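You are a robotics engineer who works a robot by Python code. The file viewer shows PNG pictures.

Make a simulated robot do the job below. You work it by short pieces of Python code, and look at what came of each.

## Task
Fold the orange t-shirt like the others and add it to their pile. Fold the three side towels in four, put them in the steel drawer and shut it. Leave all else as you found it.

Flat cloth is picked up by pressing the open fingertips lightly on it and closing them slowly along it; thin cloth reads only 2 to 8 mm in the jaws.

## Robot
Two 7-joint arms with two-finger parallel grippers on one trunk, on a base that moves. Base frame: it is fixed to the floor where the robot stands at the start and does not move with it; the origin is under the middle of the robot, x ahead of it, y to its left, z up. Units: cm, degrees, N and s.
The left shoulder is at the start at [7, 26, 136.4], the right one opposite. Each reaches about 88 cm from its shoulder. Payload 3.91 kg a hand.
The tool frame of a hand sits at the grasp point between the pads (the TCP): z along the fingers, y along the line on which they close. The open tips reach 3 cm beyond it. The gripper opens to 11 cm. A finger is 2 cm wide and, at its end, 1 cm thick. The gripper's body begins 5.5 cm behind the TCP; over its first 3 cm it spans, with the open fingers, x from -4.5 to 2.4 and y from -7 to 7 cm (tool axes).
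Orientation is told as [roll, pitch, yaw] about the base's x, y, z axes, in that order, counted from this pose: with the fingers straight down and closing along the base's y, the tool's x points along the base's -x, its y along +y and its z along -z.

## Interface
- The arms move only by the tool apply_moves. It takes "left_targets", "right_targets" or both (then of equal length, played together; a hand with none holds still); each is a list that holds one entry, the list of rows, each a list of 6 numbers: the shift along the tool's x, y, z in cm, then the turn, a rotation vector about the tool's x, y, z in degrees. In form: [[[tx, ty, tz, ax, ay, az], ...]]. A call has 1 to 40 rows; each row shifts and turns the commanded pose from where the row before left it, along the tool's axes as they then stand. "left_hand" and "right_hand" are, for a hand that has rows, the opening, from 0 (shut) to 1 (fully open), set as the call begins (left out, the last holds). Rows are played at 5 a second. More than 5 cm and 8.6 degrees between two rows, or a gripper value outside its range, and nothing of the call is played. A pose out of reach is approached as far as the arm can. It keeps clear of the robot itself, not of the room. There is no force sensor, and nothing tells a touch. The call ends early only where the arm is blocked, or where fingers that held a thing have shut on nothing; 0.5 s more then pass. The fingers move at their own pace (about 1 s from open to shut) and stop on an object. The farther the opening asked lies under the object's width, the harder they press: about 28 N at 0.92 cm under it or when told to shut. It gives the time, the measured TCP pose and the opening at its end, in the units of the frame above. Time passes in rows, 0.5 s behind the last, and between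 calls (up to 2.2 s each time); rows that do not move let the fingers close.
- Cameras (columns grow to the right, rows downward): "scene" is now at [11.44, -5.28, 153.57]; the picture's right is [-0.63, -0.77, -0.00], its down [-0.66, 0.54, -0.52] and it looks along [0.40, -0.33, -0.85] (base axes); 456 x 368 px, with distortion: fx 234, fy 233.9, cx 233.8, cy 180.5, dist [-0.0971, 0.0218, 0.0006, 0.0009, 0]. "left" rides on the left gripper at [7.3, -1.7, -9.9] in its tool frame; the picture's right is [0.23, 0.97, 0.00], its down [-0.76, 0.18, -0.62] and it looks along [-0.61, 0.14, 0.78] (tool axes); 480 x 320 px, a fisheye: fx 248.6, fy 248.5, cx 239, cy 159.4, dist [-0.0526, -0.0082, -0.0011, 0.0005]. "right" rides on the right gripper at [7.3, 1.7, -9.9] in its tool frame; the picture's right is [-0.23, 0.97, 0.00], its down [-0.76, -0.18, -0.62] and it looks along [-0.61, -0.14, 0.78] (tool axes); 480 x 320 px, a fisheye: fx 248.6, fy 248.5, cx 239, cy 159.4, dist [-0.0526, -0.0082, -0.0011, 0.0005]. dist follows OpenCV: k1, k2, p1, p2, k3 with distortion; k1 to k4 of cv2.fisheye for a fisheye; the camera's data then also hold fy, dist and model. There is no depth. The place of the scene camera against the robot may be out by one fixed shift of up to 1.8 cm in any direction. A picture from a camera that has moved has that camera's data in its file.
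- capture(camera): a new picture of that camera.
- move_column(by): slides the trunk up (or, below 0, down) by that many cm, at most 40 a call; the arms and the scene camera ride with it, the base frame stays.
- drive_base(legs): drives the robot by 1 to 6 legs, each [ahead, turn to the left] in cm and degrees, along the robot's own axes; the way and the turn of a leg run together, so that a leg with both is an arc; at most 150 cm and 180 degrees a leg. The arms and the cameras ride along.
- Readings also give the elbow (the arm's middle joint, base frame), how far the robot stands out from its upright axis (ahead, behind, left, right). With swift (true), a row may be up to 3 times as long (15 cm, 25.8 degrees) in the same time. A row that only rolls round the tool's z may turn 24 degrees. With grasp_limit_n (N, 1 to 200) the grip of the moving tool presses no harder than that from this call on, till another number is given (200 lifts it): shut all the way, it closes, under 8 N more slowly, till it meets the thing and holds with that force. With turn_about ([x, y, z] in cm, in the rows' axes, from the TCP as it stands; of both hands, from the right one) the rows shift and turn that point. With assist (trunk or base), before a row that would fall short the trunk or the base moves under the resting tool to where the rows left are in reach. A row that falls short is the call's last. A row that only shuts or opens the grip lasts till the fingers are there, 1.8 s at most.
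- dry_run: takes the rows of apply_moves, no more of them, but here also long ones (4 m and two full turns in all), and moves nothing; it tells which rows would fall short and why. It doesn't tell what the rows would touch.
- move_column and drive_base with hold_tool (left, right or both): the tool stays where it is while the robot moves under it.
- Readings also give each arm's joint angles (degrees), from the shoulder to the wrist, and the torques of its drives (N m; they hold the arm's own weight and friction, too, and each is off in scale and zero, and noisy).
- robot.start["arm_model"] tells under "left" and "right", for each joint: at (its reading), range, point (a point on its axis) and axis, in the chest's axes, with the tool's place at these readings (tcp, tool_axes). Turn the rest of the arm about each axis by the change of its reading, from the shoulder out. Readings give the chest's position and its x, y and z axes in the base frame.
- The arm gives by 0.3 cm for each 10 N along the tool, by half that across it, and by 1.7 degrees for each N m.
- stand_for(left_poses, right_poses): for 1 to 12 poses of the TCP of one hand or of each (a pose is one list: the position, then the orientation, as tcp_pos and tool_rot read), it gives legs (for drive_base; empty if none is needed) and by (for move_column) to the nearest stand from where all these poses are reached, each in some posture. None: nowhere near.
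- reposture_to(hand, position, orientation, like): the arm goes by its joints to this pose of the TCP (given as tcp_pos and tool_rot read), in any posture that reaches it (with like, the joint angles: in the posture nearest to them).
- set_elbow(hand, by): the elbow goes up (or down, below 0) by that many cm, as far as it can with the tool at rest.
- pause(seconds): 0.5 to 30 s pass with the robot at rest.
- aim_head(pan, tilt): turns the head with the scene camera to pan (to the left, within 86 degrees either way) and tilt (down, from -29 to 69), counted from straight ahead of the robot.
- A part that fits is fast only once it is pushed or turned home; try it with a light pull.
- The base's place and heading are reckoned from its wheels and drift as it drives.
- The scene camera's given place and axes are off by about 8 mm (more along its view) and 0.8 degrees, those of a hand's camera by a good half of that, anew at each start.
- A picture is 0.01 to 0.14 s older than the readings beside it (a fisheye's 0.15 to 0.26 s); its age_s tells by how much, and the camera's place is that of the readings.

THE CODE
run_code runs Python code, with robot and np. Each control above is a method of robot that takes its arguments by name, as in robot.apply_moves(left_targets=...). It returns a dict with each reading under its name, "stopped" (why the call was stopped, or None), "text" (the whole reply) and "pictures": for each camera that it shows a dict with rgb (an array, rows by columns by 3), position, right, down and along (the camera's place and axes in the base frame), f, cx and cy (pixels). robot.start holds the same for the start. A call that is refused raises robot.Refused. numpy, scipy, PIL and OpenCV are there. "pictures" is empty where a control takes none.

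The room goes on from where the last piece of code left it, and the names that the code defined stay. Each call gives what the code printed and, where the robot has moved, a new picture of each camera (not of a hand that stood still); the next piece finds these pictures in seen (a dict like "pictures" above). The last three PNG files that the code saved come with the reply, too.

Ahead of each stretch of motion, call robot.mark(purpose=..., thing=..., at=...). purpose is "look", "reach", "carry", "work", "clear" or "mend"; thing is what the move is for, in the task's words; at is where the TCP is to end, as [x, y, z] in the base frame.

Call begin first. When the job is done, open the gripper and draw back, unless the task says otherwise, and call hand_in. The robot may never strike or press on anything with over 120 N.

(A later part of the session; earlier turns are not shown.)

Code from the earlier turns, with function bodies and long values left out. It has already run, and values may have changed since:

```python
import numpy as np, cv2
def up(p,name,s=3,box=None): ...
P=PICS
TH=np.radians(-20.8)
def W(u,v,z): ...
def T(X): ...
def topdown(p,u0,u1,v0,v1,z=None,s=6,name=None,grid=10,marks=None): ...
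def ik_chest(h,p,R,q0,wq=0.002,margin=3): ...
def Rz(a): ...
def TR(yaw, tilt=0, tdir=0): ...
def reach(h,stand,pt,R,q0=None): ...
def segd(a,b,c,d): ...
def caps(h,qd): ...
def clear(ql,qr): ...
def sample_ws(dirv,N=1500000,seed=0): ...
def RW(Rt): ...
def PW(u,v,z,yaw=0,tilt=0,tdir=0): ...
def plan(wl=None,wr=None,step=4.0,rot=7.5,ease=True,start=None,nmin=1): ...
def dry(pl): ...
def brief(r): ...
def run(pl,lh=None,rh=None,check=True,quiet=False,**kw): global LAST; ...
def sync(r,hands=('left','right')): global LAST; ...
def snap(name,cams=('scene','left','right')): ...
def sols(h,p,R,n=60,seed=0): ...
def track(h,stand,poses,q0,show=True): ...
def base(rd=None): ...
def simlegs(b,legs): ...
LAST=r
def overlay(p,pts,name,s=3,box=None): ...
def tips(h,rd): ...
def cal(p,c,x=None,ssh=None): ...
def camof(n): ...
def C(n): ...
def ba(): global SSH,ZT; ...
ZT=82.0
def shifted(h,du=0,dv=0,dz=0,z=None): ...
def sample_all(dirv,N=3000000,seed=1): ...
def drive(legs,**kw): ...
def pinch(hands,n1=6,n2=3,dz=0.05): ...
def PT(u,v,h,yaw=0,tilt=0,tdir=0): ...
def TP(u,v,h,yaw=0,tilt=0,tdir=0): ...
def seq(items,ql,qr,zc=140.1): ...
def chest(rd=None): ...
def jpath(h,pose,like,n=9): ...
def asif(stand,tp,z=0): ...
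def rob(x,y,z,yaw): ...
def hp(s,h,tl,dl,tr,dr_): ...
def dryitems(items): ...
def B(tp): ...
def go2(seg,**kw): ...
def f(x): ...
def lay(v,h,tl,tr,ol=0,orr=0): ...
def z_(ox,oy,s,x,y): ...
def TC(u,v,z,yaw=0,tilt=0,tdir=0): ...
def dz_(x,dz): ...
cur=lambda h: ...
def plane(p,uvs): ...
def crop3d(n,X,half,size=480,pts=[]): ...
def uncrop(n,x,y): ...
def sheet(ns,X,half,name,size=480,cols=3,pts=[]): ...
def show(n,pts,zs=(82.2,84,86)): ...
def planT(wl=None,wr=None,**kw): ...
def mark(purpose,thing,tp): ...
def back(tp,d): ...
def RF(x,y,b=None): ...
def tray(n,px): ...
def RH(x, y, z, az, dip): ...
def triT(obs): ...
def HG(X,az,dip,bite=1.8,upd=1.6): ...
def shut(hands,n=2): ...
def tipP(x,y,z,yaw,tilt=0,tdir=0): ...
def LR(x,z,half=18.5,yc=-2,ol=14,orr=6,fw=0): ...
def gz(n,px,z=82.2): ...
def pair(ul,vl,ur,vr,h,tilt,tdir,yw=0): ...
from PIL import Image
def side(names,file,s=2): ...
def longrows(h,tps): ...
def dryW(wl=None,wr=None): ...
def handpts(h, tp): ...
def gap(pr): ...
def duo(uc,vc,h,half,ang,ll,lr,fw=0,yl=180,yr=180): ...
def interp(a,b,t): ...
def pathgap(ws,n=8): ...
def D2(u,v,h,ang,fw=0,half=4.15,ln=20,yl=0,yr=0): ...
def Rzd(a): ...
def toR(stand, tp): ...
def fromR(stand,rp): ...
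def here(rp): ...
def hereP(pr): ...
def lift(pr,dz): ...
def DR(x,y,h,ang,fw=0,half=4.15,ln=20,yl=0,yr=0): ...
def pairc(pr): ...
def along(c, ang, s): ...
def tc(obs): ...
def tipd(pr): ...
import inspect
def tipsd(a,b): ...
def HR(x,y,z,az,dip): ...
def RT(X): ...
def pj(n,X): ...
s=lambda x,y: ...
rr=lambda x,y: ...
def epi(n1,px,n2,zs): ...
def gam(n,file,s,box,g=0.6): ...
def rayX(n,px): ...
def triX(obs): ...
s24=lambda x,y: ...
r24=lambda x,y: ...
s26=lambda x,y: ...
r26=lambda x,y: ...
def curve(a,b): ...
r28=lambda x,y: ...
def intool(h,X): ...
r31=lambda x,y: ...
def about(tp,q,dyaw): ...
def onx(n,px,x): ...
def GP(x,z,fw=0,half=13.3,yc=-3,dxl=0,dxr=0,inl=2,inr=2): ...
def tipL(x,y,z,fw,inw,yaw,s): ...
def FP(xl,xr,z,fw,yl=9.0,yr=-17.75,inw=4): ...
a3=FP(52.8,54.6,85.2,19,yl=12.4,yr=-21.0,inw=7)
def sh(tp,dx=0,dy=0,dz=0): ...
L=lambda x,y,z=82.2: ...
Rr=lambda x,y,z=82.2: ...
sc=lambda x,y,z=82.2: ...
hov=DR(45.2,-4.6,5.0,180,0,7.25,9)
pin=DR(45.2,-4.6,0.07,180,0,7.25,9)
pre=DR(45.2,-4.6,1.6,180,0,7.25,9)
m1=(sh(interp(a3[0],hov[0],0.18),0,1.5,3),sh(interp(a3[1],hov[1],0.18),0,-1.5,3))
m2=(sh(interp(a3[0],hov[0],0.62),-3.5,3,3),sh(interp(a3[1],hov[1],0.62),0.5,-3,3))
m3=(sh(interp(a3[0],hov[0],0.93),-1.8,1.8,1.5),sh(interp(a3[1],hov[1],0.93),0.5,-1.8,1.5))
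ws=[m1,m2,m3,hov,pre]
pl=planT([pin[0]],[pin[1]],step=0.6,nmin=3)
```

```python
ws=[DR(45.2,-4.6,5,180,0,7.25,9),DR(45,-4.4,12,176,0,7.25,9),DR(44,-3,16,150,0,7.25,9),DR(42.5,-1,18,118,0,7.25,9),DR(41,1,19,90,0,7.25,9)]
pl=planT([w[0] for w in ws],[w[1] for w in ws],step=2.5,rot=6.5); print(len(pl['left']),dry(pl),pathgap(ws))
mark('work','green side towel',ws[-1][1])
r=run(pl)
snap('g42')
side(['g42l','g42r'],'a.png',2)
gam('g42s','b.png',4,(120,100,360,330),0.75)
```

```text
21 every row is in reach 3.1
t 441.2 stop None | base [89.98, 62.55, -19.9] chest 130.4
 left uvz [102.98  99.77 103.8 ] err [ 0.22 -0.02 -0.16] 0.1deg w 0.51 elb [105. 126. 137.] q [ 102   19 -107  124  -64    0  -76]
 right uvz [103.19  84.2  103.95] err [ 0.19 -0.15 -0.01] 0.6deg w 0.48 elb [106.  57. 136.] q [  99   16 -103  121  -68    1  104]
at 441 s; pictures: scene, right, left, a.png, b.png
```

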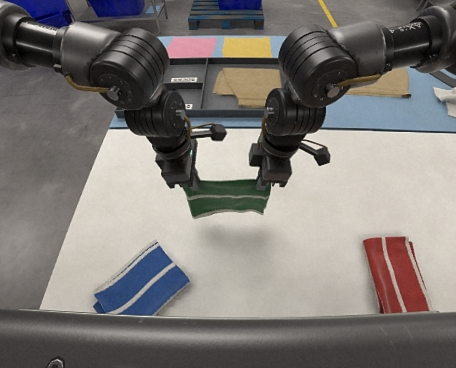

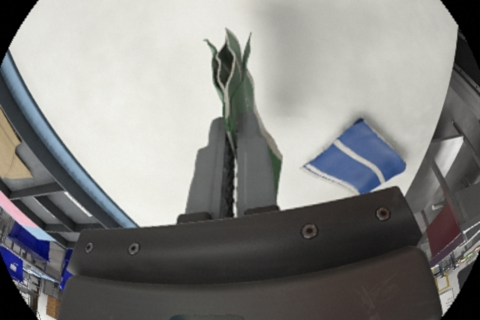

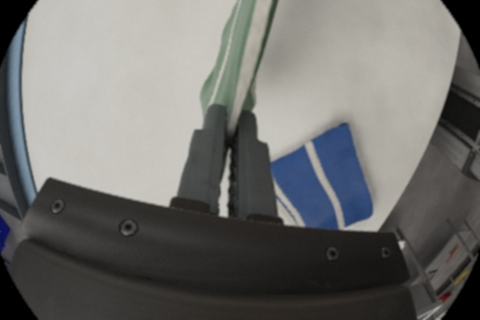

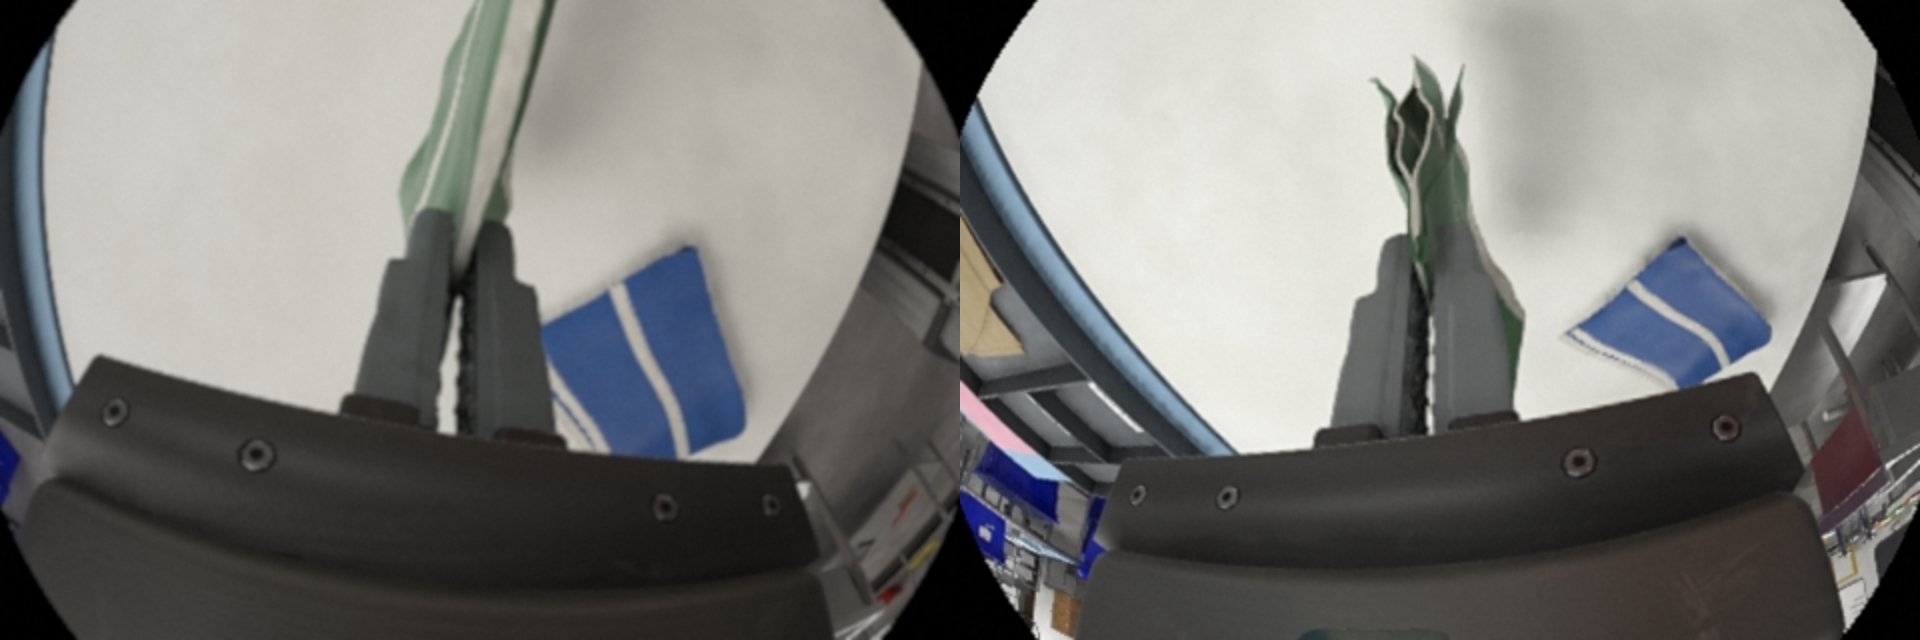

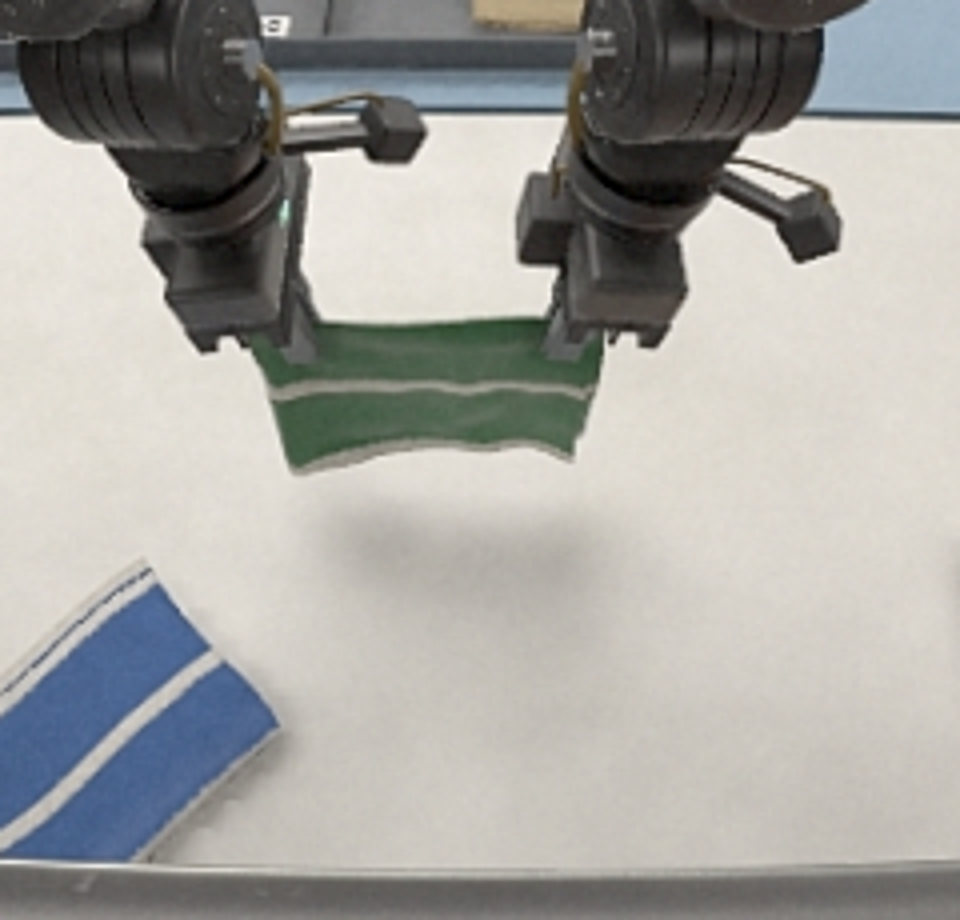

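```python
print([k for k in P.keys()][:400])
ims=[]
for n in ['g37r','g38r','g37l','g38l']:
    topdown(C(n),-120,80,-120,180,0,2,'t.png',20); ims.append(Image.open('t.png').copy())
o=Image.new('RGB',(1200,800))
for i,im in enumerate(ims): o.paste(im,((i%2)*600,(i//2)*400))
o.save('a.png')
print({k:v for k,v in LAST.items() if 'stand' in k or 'ahead' in k or 'axis' in k})
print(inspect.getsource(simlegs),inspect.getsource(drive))
```

```text
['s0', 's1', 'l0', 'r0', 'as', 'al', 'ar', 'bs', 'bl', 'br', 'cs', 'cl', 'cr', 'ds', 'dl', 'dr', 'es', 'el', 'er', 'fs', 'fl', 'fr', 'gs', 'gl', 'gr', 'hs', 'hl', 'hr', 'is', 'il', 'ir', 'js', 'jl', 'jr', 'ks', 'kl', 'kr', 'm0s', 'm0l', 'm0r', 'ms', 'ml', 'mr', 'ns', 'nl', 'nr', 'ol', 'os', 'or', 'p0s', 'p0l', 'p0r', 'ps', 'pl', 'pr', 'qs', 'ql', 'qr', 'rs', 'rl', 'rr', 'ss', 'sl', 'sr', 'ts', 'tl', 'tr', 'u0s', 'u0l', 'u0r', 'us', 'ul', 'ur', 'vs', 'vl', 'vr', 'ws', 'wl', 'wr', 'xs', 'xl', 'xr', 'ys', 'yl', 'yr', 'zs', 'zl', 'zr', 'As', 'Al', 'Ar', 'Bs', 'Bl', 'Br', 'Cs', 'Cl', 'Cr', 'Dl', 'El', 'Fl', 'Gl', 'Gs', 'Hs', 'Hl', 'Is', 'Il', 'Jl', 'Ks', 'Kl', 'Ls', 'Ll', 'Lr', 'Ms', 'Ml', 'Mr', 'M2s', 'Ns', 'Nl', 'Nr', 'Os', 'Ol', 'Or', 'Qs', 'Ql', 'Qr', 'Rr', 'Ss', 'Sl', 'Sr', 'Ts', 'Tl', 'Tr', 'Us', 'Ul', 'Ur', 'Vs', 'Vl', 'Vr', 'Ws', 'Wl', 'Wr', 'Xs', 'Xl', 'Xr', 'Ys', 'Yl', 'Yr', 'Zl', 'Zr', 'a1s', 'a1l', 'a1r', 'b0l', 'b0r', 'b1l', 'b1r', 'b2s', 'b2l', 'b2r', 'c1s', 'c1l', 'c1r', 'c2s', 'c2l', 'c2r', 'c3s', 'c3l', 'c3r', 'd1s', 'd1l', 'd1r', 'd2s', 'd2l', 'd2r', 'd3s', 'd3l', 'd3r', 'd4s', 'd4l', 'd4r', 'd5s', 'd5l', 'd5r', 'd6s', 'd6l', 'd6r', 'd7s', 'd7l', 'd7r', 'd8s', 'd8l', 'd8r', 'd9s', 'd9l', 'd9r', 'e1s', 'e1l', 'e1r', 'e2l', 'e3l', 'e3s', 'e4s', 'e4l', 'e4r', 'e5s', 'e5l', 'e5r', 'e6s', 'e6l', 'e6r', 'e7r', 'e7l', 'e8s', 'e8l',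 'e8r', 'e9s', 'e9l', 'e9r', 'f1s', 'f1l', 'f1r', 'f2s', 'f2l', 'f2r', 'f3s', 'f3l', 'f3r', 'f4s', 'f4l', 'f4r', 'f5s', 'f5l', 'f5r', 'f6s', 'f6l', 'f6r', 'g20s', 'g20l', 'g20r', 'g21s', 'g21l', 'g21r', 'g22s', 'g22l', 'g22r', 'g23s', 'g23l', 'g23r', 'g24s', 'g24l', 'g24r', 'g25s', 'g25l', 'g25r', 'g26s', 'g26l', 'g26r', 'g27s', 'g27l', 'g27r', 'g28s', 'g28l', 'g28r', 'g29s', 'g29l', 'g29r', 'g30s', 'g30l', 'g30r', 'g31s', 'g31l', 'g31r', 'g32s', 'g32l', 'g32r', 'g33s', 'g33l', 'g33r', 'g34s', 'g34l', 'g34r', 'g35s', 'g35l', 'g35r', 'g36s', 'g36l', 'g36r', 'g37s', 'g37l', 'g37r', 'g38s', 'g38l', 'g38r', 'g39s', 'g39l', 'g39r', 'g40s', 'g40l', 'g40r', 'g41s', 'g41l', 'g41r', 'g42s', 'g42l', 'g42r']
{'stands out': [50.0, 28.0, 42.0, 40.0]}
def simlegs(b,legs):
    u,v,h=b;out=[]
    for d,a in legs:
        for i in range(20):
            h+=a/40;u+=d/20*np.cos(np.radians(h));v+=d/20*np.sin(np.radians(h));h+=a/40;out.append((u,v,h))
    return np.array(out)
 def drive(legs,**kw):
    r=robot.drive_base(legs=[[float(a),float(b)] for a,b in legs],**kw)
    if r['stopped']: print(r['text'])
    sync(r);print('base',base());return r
at 441 s; pictures: t.png, a.png
```

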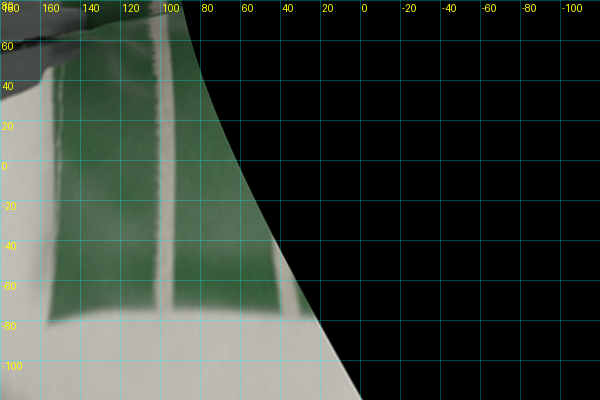

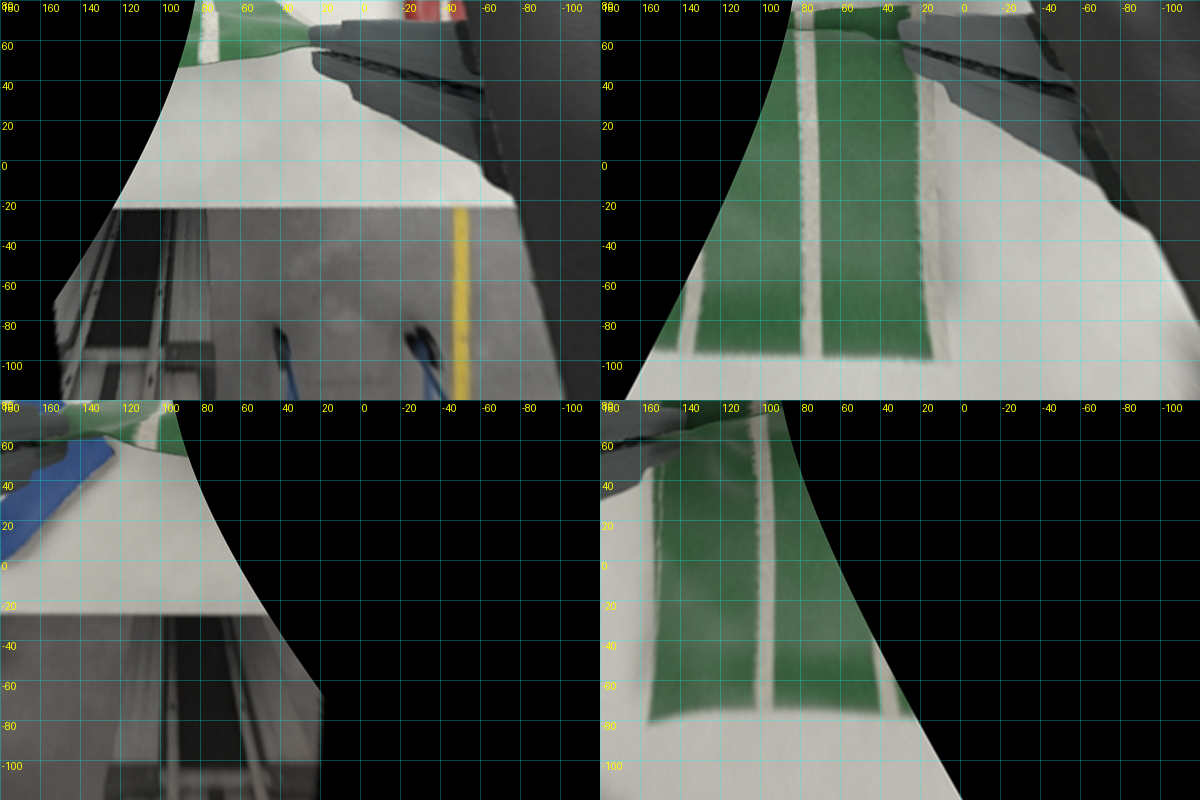

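```python
def DP(x,y,z,fw,half=7.25,ln=9,ang=90): return DR(x,y,z-ZT,ang,fw,half,ln)
dz=14
ws=[DP(33,0,90+dz,12),DP(28,0,86+dz,18),DP(33,0,85.5+dz,21),DP(39,0,82.5+dz,24),DP(44,0,75.5+dz,25),DP(48,0,70+dz,25),DP(50,0,67.7+dz,25)]
print(dryW([w[0] for w in ws],[w[1] for w in ws]))
legs=[(-12,0),(-23,65),(-93,0),(0,-66)]
tr=simlegs(base(),legs); print(tr[[19,39,59,79]].round(1))
# clearance of the column (behind the axis) to the open drawer
def colclear(tr):
    d=1e9
    for u,v,h in tr:
        Q=Rzd(h)[:2,:2]
        for q in [(-5.7,10.8),(-5.7,-10.8),(-28,12),(-28,-12),(-17,13),(-17,-13)]:
            p=Q@np.array(q)+[u,v]
            du=max(24-p[0],0); dv=max(p[1]-11,-32-p[1],0); d=min(d,np.hypot(du,dv), max(63-p[0],0))
    return d
print(colclear(tr[10:]))
up(P['s0'],'a.png',2)
```

```text
every row is in reach
[[49.9 90.2  0.9]
 [31.7 78.2 65.9]
 [-6.3 -6.7 65.9]
 [-6.3 -6.7 -0.1]]
7.486684917570213
at 443 s; pictures: scene, a.png
```

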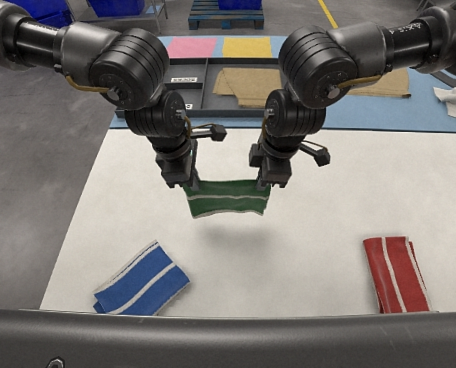

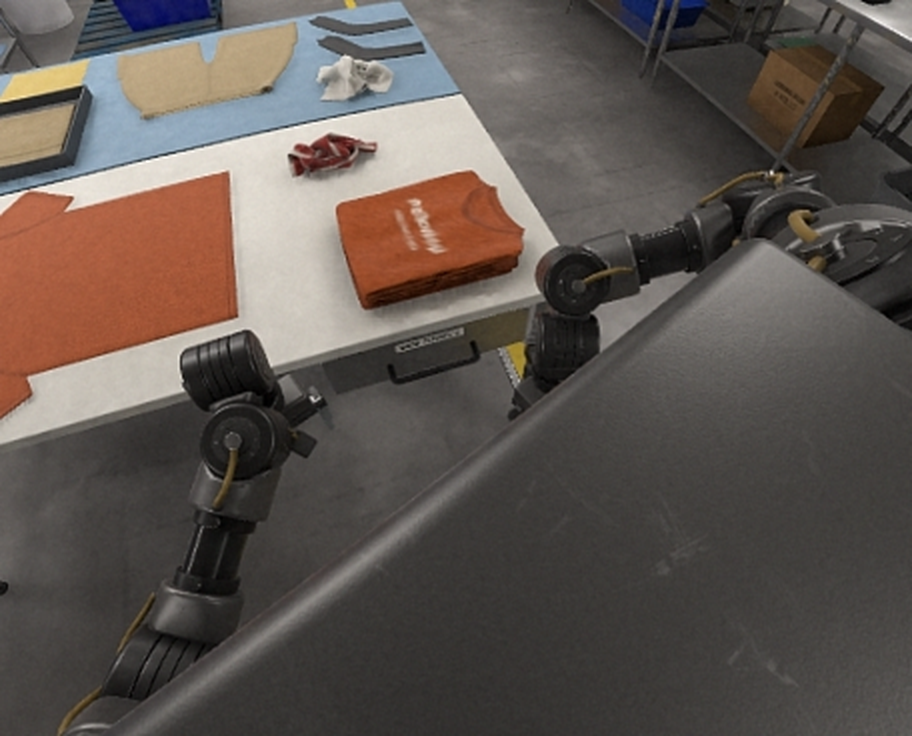

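```python
robot.mark(purpose='carry',thing='green side towel',at=[round(float(x),1) for x in W(47,-14.5,70.5)])
r=drive([(-9,0),(-23,65),(-93.5,0),(0,-66)])
snap('h1')
side(['h1l','h1r'],'a.png',2)
up(P['h1s'],'b.png',2.5)
```

```text
t 454.7 stop None | base [-5.63, -2.68, -22.2] chest 130.4
 left uvz [ 37.25   3.44 103.75] err [0. 0. 0.] 0.0deg w 0.48 elb [ 40.  30. 137.] q [ 101   19 -107  124  -64    0  -77]
 right uvz [ 36.9  -12.05 103.85] err [0. 0. 0.] 0.0deg w 0.48 elb [ 39. -39. 135.] q [  99   16 -103  121  -68    0  104]
base [-4.31 -4.5  -1.4 ]
at 455 s; pictures: scene, right, left, a.png, b.png
```

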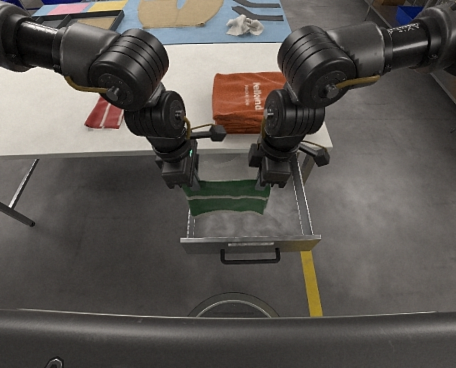

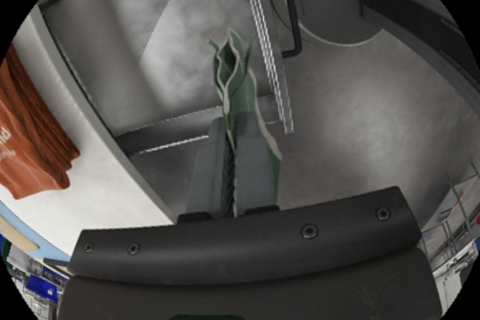

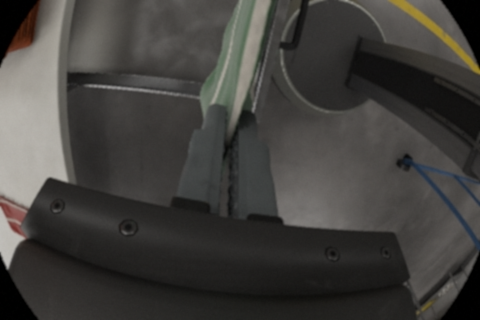

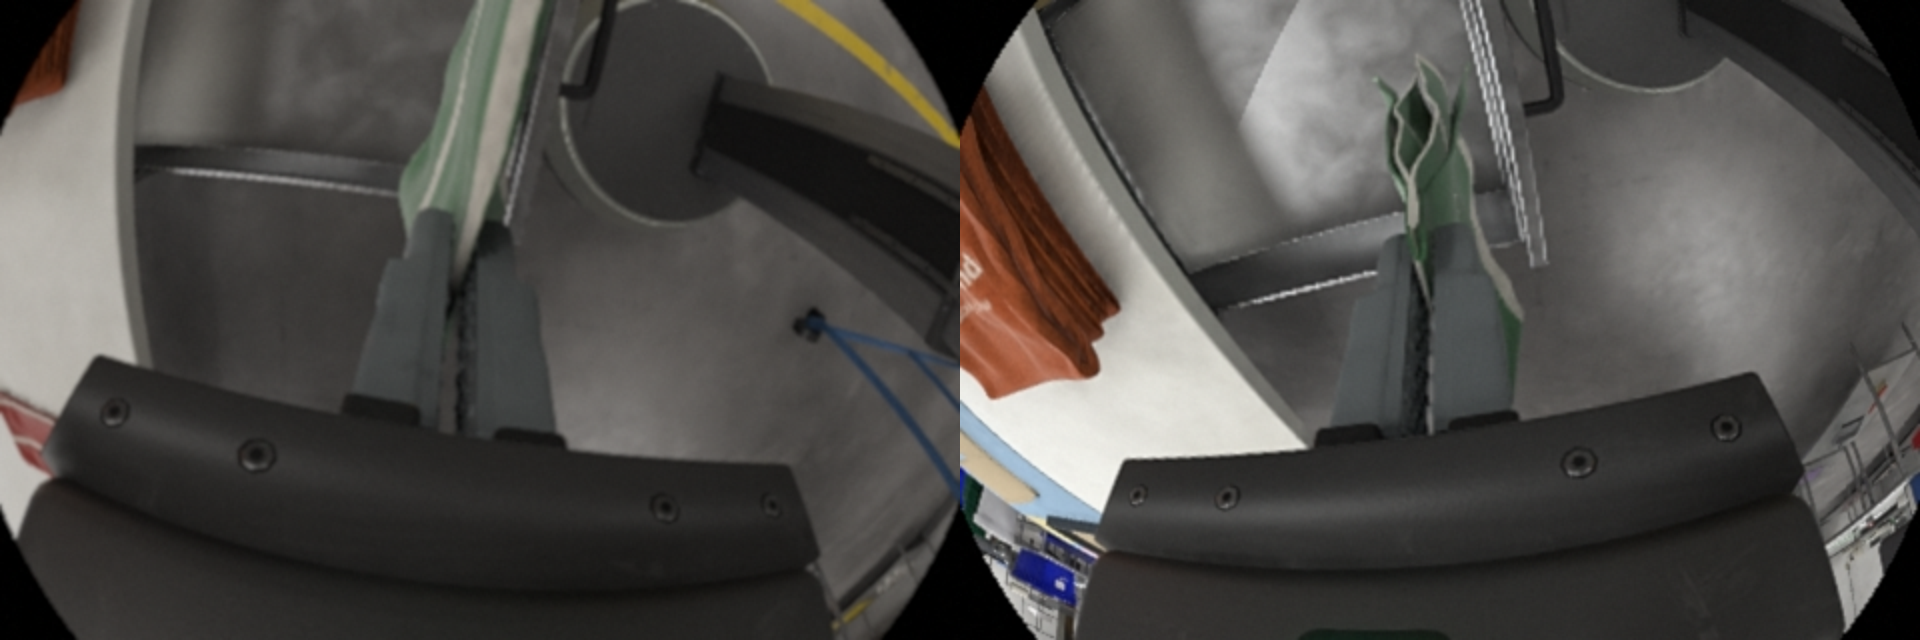

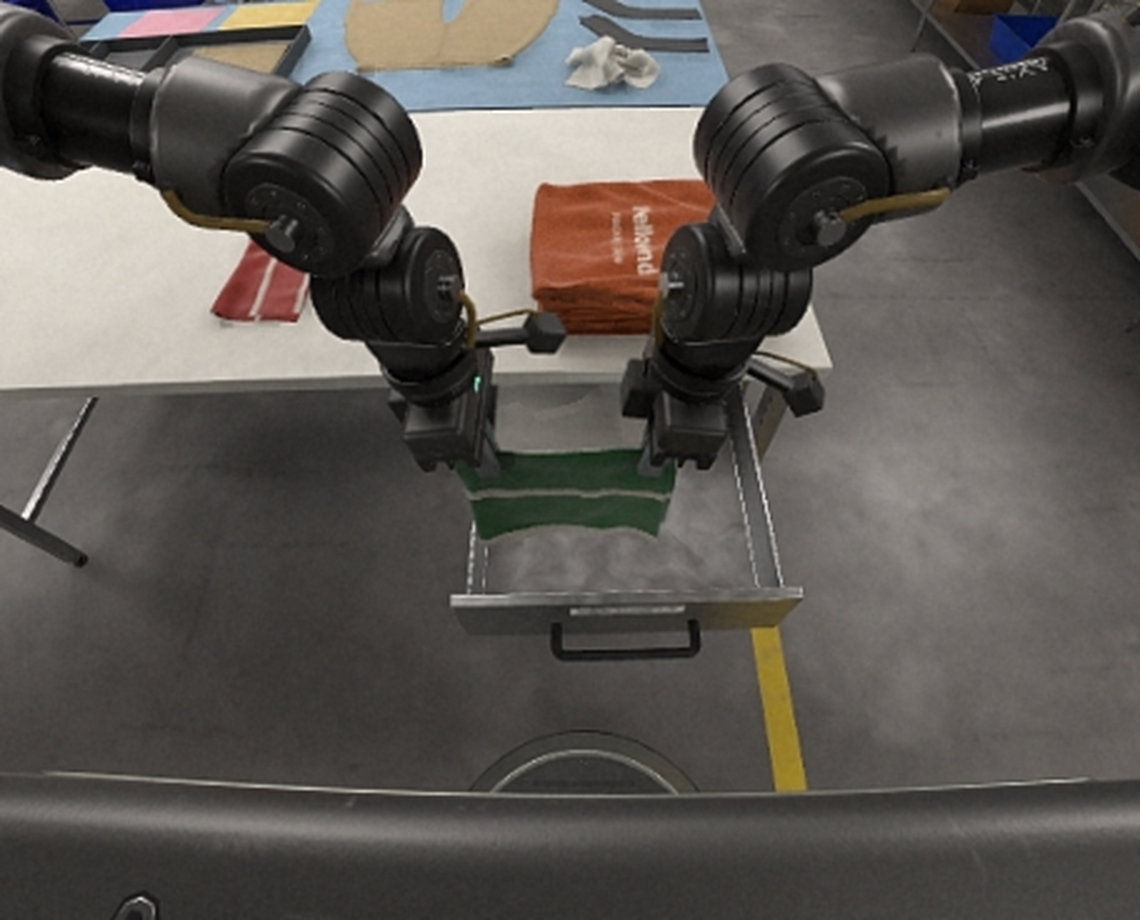

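```python
snap('h2')
for c,k in (('scene','s'),('left','l'),('right','r')):
    P['h2'+k]['rgb']=np.mean([robot.capture(camera=c)['pictures'][c]['rgb'].astype(float) for _ in range(5)],0).astype(np.uint8)
gam('h2s','a.png',7,(170,140,340,280),0.7)
gam('h2r','b.png',5,(30,0,330,200),0.7)
gam('h2l','c.png',5,(40,0,320,180),0.6)
```

```text
at 455 s; pictures: a.png, b.png, c.png
```

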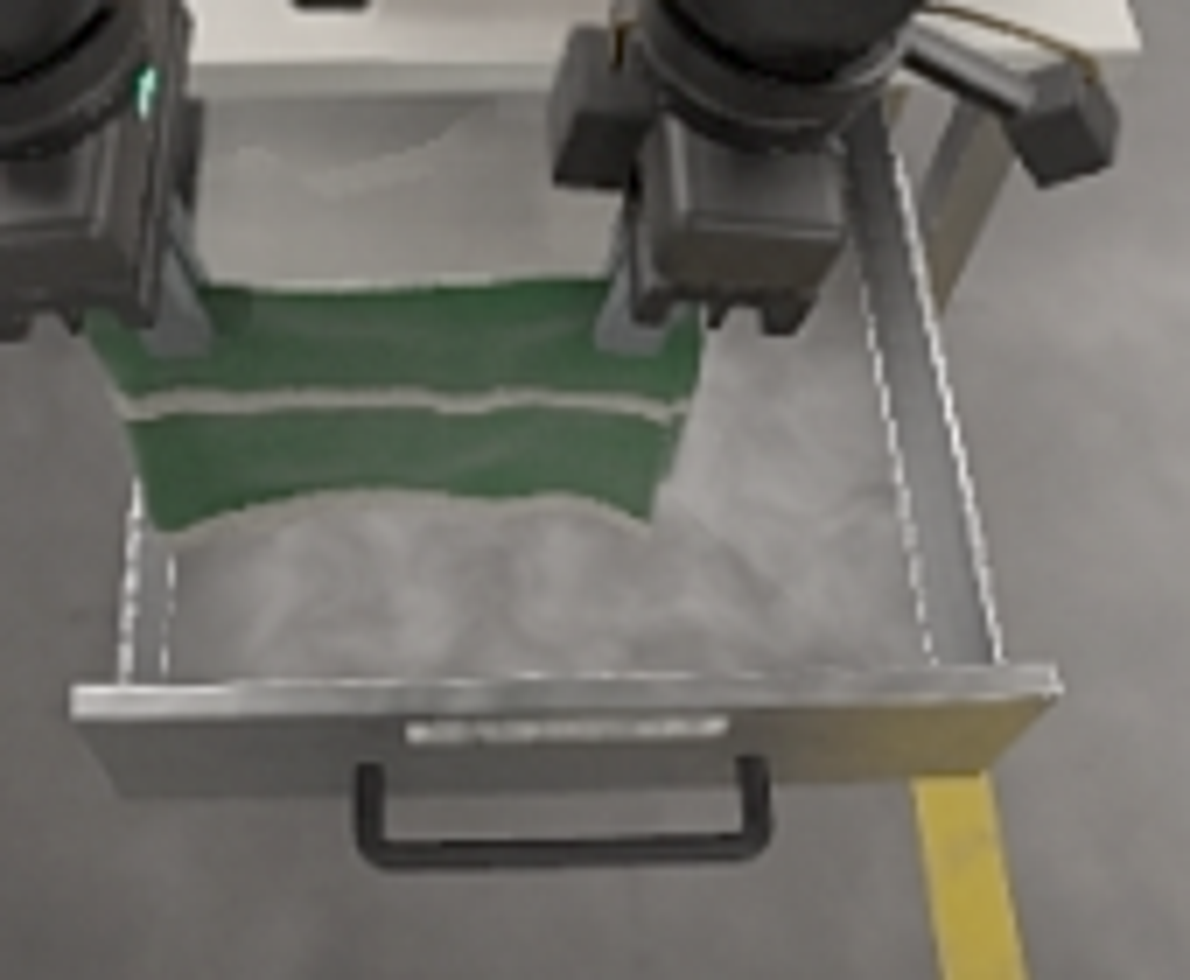

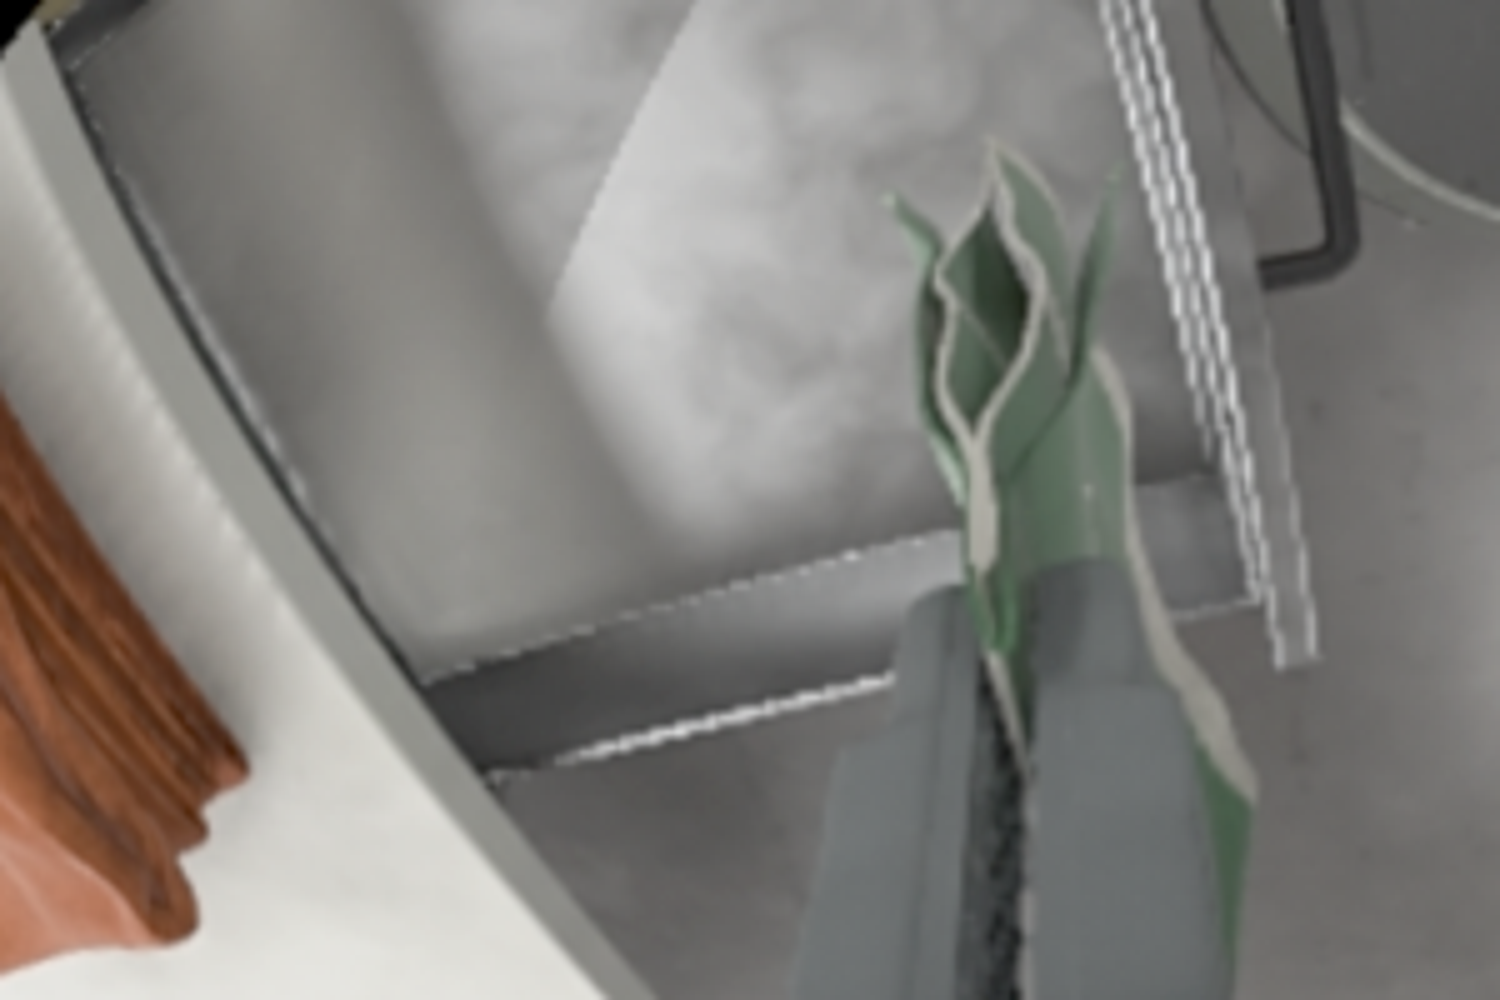

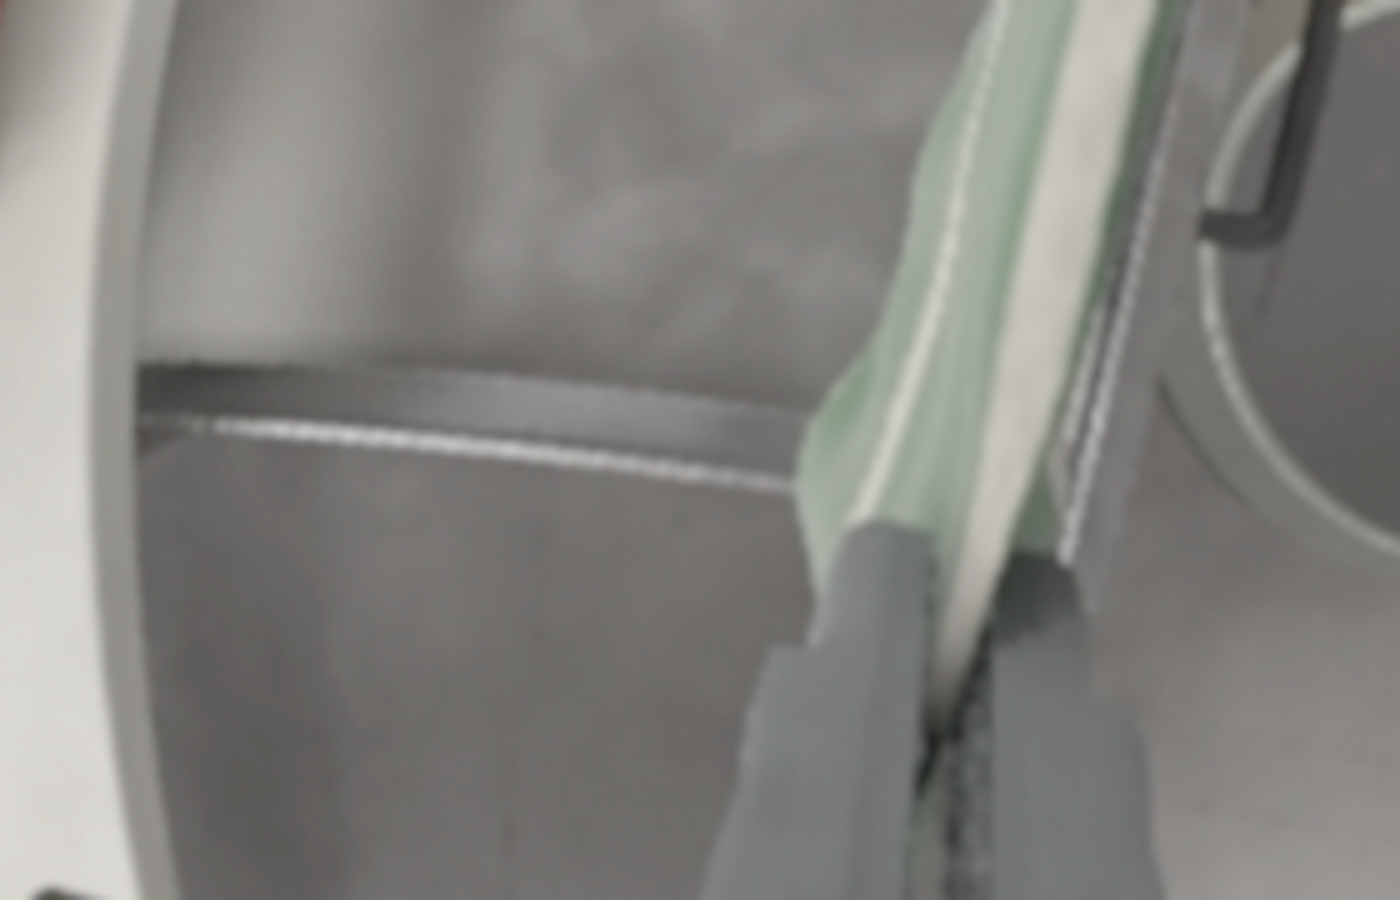

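```python
S=lambda x,y:('h2s',(170+x/7-.5,140+y/7-.5)); Rh=lambda x,y:('h2r',(30+x/5-.5,y/5-.5)); Lh=lambda x,y:('h2l',(40+x/5-.5,y/5-.5))
for nm,ob in [('panelR in',[S(1052,665),Rh(1280,667)]),('panelR out',[S(1061,690),Rh(1318,660)]),('handleR',[S(752,843),Rh(1338,258)]),('handleL',[S(378,852),Lh(1266,228)]),('wallR top front',[S(1001,680),Rh(1258,599)])]:
    X,res=triT(ob); print(nm,X.round(2),res)
print('wallR top',[(np.round(T(np.array(W(*X))),1).tolist(),r_) for X,r_ in []])
def cv(a,b):
    out=[]
    B_=[np.array(b[i][1])*(1-t)+np.array(b[i+1][1])*t for i in range(len(b)-1) for t in np.linspace(0,1,60)]
    for o in a:
        best=min((triT([o,(b[0][0],tuple(q))]) for q in B_),key=lambda z:z[1].sum())
        out.append((best[0].round(1).tolist(),best[1].tolist()))
    return out
print('R top',cv([S(920,250),S(948,400),S(975,540)],[Rh(490,780),Rh(600,750),Rh(750,712),Rh(890,680),Rh(1180,617),Rh(1258,599)]))
print('R floor',cv([S(873,330),S(895,450),S(915,570)],[Rh(425,685),Rh(600,628),Rh(780,574),Rh(950,533),Rh(1140,488),Rh(1215,472)]))
print('L top',cv([S(136,500),S(130,580),S(124,670)],[Lh(230,426),Lh(400,438),Lh(600,459),Lh(790,486),Lh(1040,530)]))
print('L floor',cv([S(171,570),S(165,660)],[Lh(250,364),Lh(420,372),Lh(600,388),Lh(800,413),Lh(1040,455)]))
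for z in (79,): print('panel',gz(*S(73,688),z),gz(*S(73,714),z),gz(*S(1052,665),z),gz(*S(1061,690),z))
print('table edge',gz(*S(300,62),82),gz(*S(1138,47),82),gz(*Rh(150,420),82),gz(*Rh(500,900),82),gz(*Lh(92,400),82))
for z in (64,65,66,67): print(z,'corner',gz(*Rh(1215,472),z),'Rfl',gz(*Rh(780,574),z),'Lfl',gz(*Lh(600,388),z))
for z in (75,76,77,78): print(z,'Rtop',gz(*Rh(750,712),z),gz(*Rh(1258,599),z),'Ltop',gz(*Lh(600,459),z))
```

```text
panelR in [ 28.87 -19.29 107.37] [6.12 6.12]
panelR out [ 28.45 -19.23 107.2 ] [6.38 6.38]
handleR [ 26.77 -13.33  89.6 ] [4.7 4.7]
handleL [27.15 -2.24 70.87] [0.03 0.03]
wallR top front [ 28.92 -18.36 105.76] [6.03 6.03]
wallR top []
R top [([34.4, -18.6, 109.2], [0.34, 0.34]), ([32.6, -18.5, 107.5], [2.33, 2.33]), ([30.8, -18.4, 106.4], [4.2, 4.2])]
R floor [([34.0, -17.5, 106.3], [0.8, 0.8]), ([32.5, -17.5, 104.7], [2.43, 2.43]), ([30.9, -17.4, 103.5], [4.07, 4.07])]
L top [([42.5, 9.0, 76.0], [0.0, 0.0]), ([38.0, 8.8, 77.0], [0.0, 0.0]), ([33.6, 8.6, 77.5], [0.0, 0.0])]
L floor [([43.3, 9.0, 65.5], [0.0, 0.0]), ([38.0, 8.8, 66.5], [0.0, 0.0])]
panel [32.29 10.44 79.  ] [31.15 10.33 79.  ] [ 32.39 -31.65  79.  ] [ 31.27 -31.81  79.  ]
table edge [64.16  1.45 82.  ] [ 64.55 -42.32  82.  ] [ 65.1 -14.6  82. ] [65.07 10.65 82.  ] [64.09  6.73 82.  ]
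64 corner [32.86 10.83 64.  ] Rfl [54.21 10.85 64.  ] Lfl [50.74  9.36 64.  ]
65 corner [32.91 10.18 65.  ] Rfl [53.81 10.19 65.  ] Lfl [50.49  9.13 65.  ]
66 corner [32.95  9.52 66.  ] Rfl [53.41  9.53 66.  ] Lfl [50.23  8.91 66.  ]
67 corner [32.99  8.86 67.  ] Rfl [53.01  8.88 67.  ] Lfl [49.98  8.69 67.  ]
75 Rtop [53.72  9.87 75.  ] [32.61  9.78 75.  ] Ltop [47.67  9.3  75.  ]
76 Rtop [53.22  9.04 76.  ] [32.67  8.96 76.  ] Ltop [47.42  9.02 76.  ]
77 Rtop [52.71  8.22 77.  ] [32.73  8.14 77.  ] Ltop [47.18  8.73 77.  ]
78 Rtop [52.2   7.39 78.  ] [32.79  7.32 78.  ] Ltop [46.93  8.45 78.  ]
at 455 s; pictures: none, as the robot has not moved
```

```python
for nm,ob in [('panelL in',[S(73,688),Rh(1280,667)]),('panelL out',[S(73,714),Rh(1318,660)]),('handleL',[S(378,852),Rh(1338,258),Lh(1266,228)])]:
    X,res=triT(ob); print(nm,X.round(2),res)
def DT(u,z,fw,v=-8,half=7.25,ln=9,ang=90): return D2(u,v,z-ZT,ang,fw,half,ln)
lay=[(26.5,86.3,17),(31,85.6,20),(37,83,23),(41.5,76.5,25),(45,71,25),(48,68.4,25)]
for dz in (0,8,14):
    ws=[DT(28,100,14)]+[DT(u,z+dz,fw) for u,z,fw in lay]
    print(dz,dryW([w[0] for w in ws],[w[1] for w in ws])[:200])
def clear_drawer(pr,zf=66.3,ufront=(31.2,32.9),utab=64.2,vl=8.8,vr=-30.1):
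    X=np.vstack([handpts('left',pr[0]),handpts('right',pr[1])])
    def boxd(lo,hi):
        d=np.maximum(np.maximum(np.array(lo)-X,X-np.array(hi)),0); return float(np.linalg.norm(d,axis=1).min())
    return dict(panel=round(boxd((ufront[0],-32,64),(ufront[1],10.5,79)),1),table=round(boxd((utab,-42,78.5),(140,141,82)),1),wl=round(boxd((32,vl,64),(70,vl+0.5,76.2)),1),wr=round(boxd((32,vr-0.5,64),(70,vr,76.2)),1),pile=round(boxd((utab+6,-36,82),(100,2,91)),1))
for u,z,fw in lay: print(u,z,clear_drawer(DT(u,z,fw)))
```

```text
panelL in [32.47 10.58 78.26] [0.07 0.07]
panelL out [31.12 10.33 78.63] [0.16 0.16]
handleL [27.15 -2.22 71.14] [0.08 0.07 0.07]
0 left hand would fall short: row 6, 7 (row 6: joint 3 at its end (1 is at the shoulder); short by 0.5 cm and 0.0 degrees; the last pose is in reach with the trunk moved by -15.0 cm; with assist the rob
8 every row is in reach
14 every row is in reach
26.5 86.3 {'panel': 6.3, 'table': 30.3, 'wl': 12.6, 'wr': 16.6, 'pile': 33.5}
31 85.6 {'panel': 5.4, 'table': 25.4, 'wl': 11.8, 'wr': 16.0, 'pile': 28.1}
37 83 {'panel': 5.1, 'table': 18.4, 'wl': 10.1, 'wr': 14.8, 'pile': 20.5}
41.5 76.5 {'panel': 5.4, 'table': 11.2, 'wl': 5.6, 'wr': 10.0, 'pile': 12.4}
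45 71 {'panel': 8.9, 'table': 6.3, 'wl': 3.4, 'wr': 5.0, 'pile': 7.0}
48 68.4 {'panel': 11.9, 'table': 3.3, 'wl': 2.9, 'wr': 3.2, 'pile': 3.1}
at 455 s; pictures: scene
```

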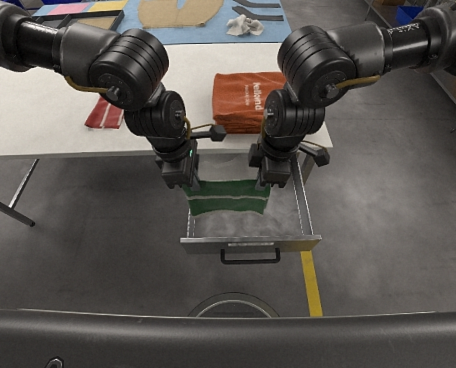

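```python
mark('carry','green side towel',DT(48,68.4,23)[1])
ws=[DT(31,99.5,10,v=-6.5),DT(26.8,96.3,17)]
r=run(planT([w[0] for w in ws],[w[1] for w in ws],step=2.5))
r=robot.move_column(by=-10); sync(r)
snap('h3')
for c,k in (('scene','s'),('left','l'),('right','r')):
    P['h3'+k]['rgb']=np.mean([robot.capture(camera=c)['pictures'][c]['rgb'].astype(float) for _ in range(4)],0).astype(np.uint8)
gam('h3s','a.png',6,(150,130,350,300),0.7)
gam('h3r','b.png',5,(0,0,300,220),0.7)
gam('h3l','c.png',5,(0,0,300,220),0.6)
```

```text
t 457.0 stop None | base [-5.63, -2.68, -22.2] chest 130.4
 left uvz [27.63 -0.25 99.1 ] err [-0.04  0.04 -0.03] 0.2deg w 0.48 elb [ 41.  26. 130.] q [  91   12 -106  124  -62    5  -67]
 right uvz [ 27.63 -15.67  99.16] err [-0.04  0.05  0.03] 0.2deg w 0.44 elb [ 38. -43. 130.] q [  90   22 -104  128  -66    5  106]
t 458.7 stop None | base [-5.63, -2.68, -22.2] chest 120.4
 left uvz [27.61 -0.24 89.2 ] err [0. 0. 0.] 0.0deg w 0.48 elb [ 41.  26. 121.] q [  92   12 -107  124  -61    5  -67]
 right uvz [ 27.63 -15.69  89.21] err [0. 0. 0.] 0.0deg w 0.44 elb [ 38. -43. 120.] q [  90   22 -105  128  -65    5  106]
at 459 s; pictures: scene, right, left, a.png, b.png, c.png
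```

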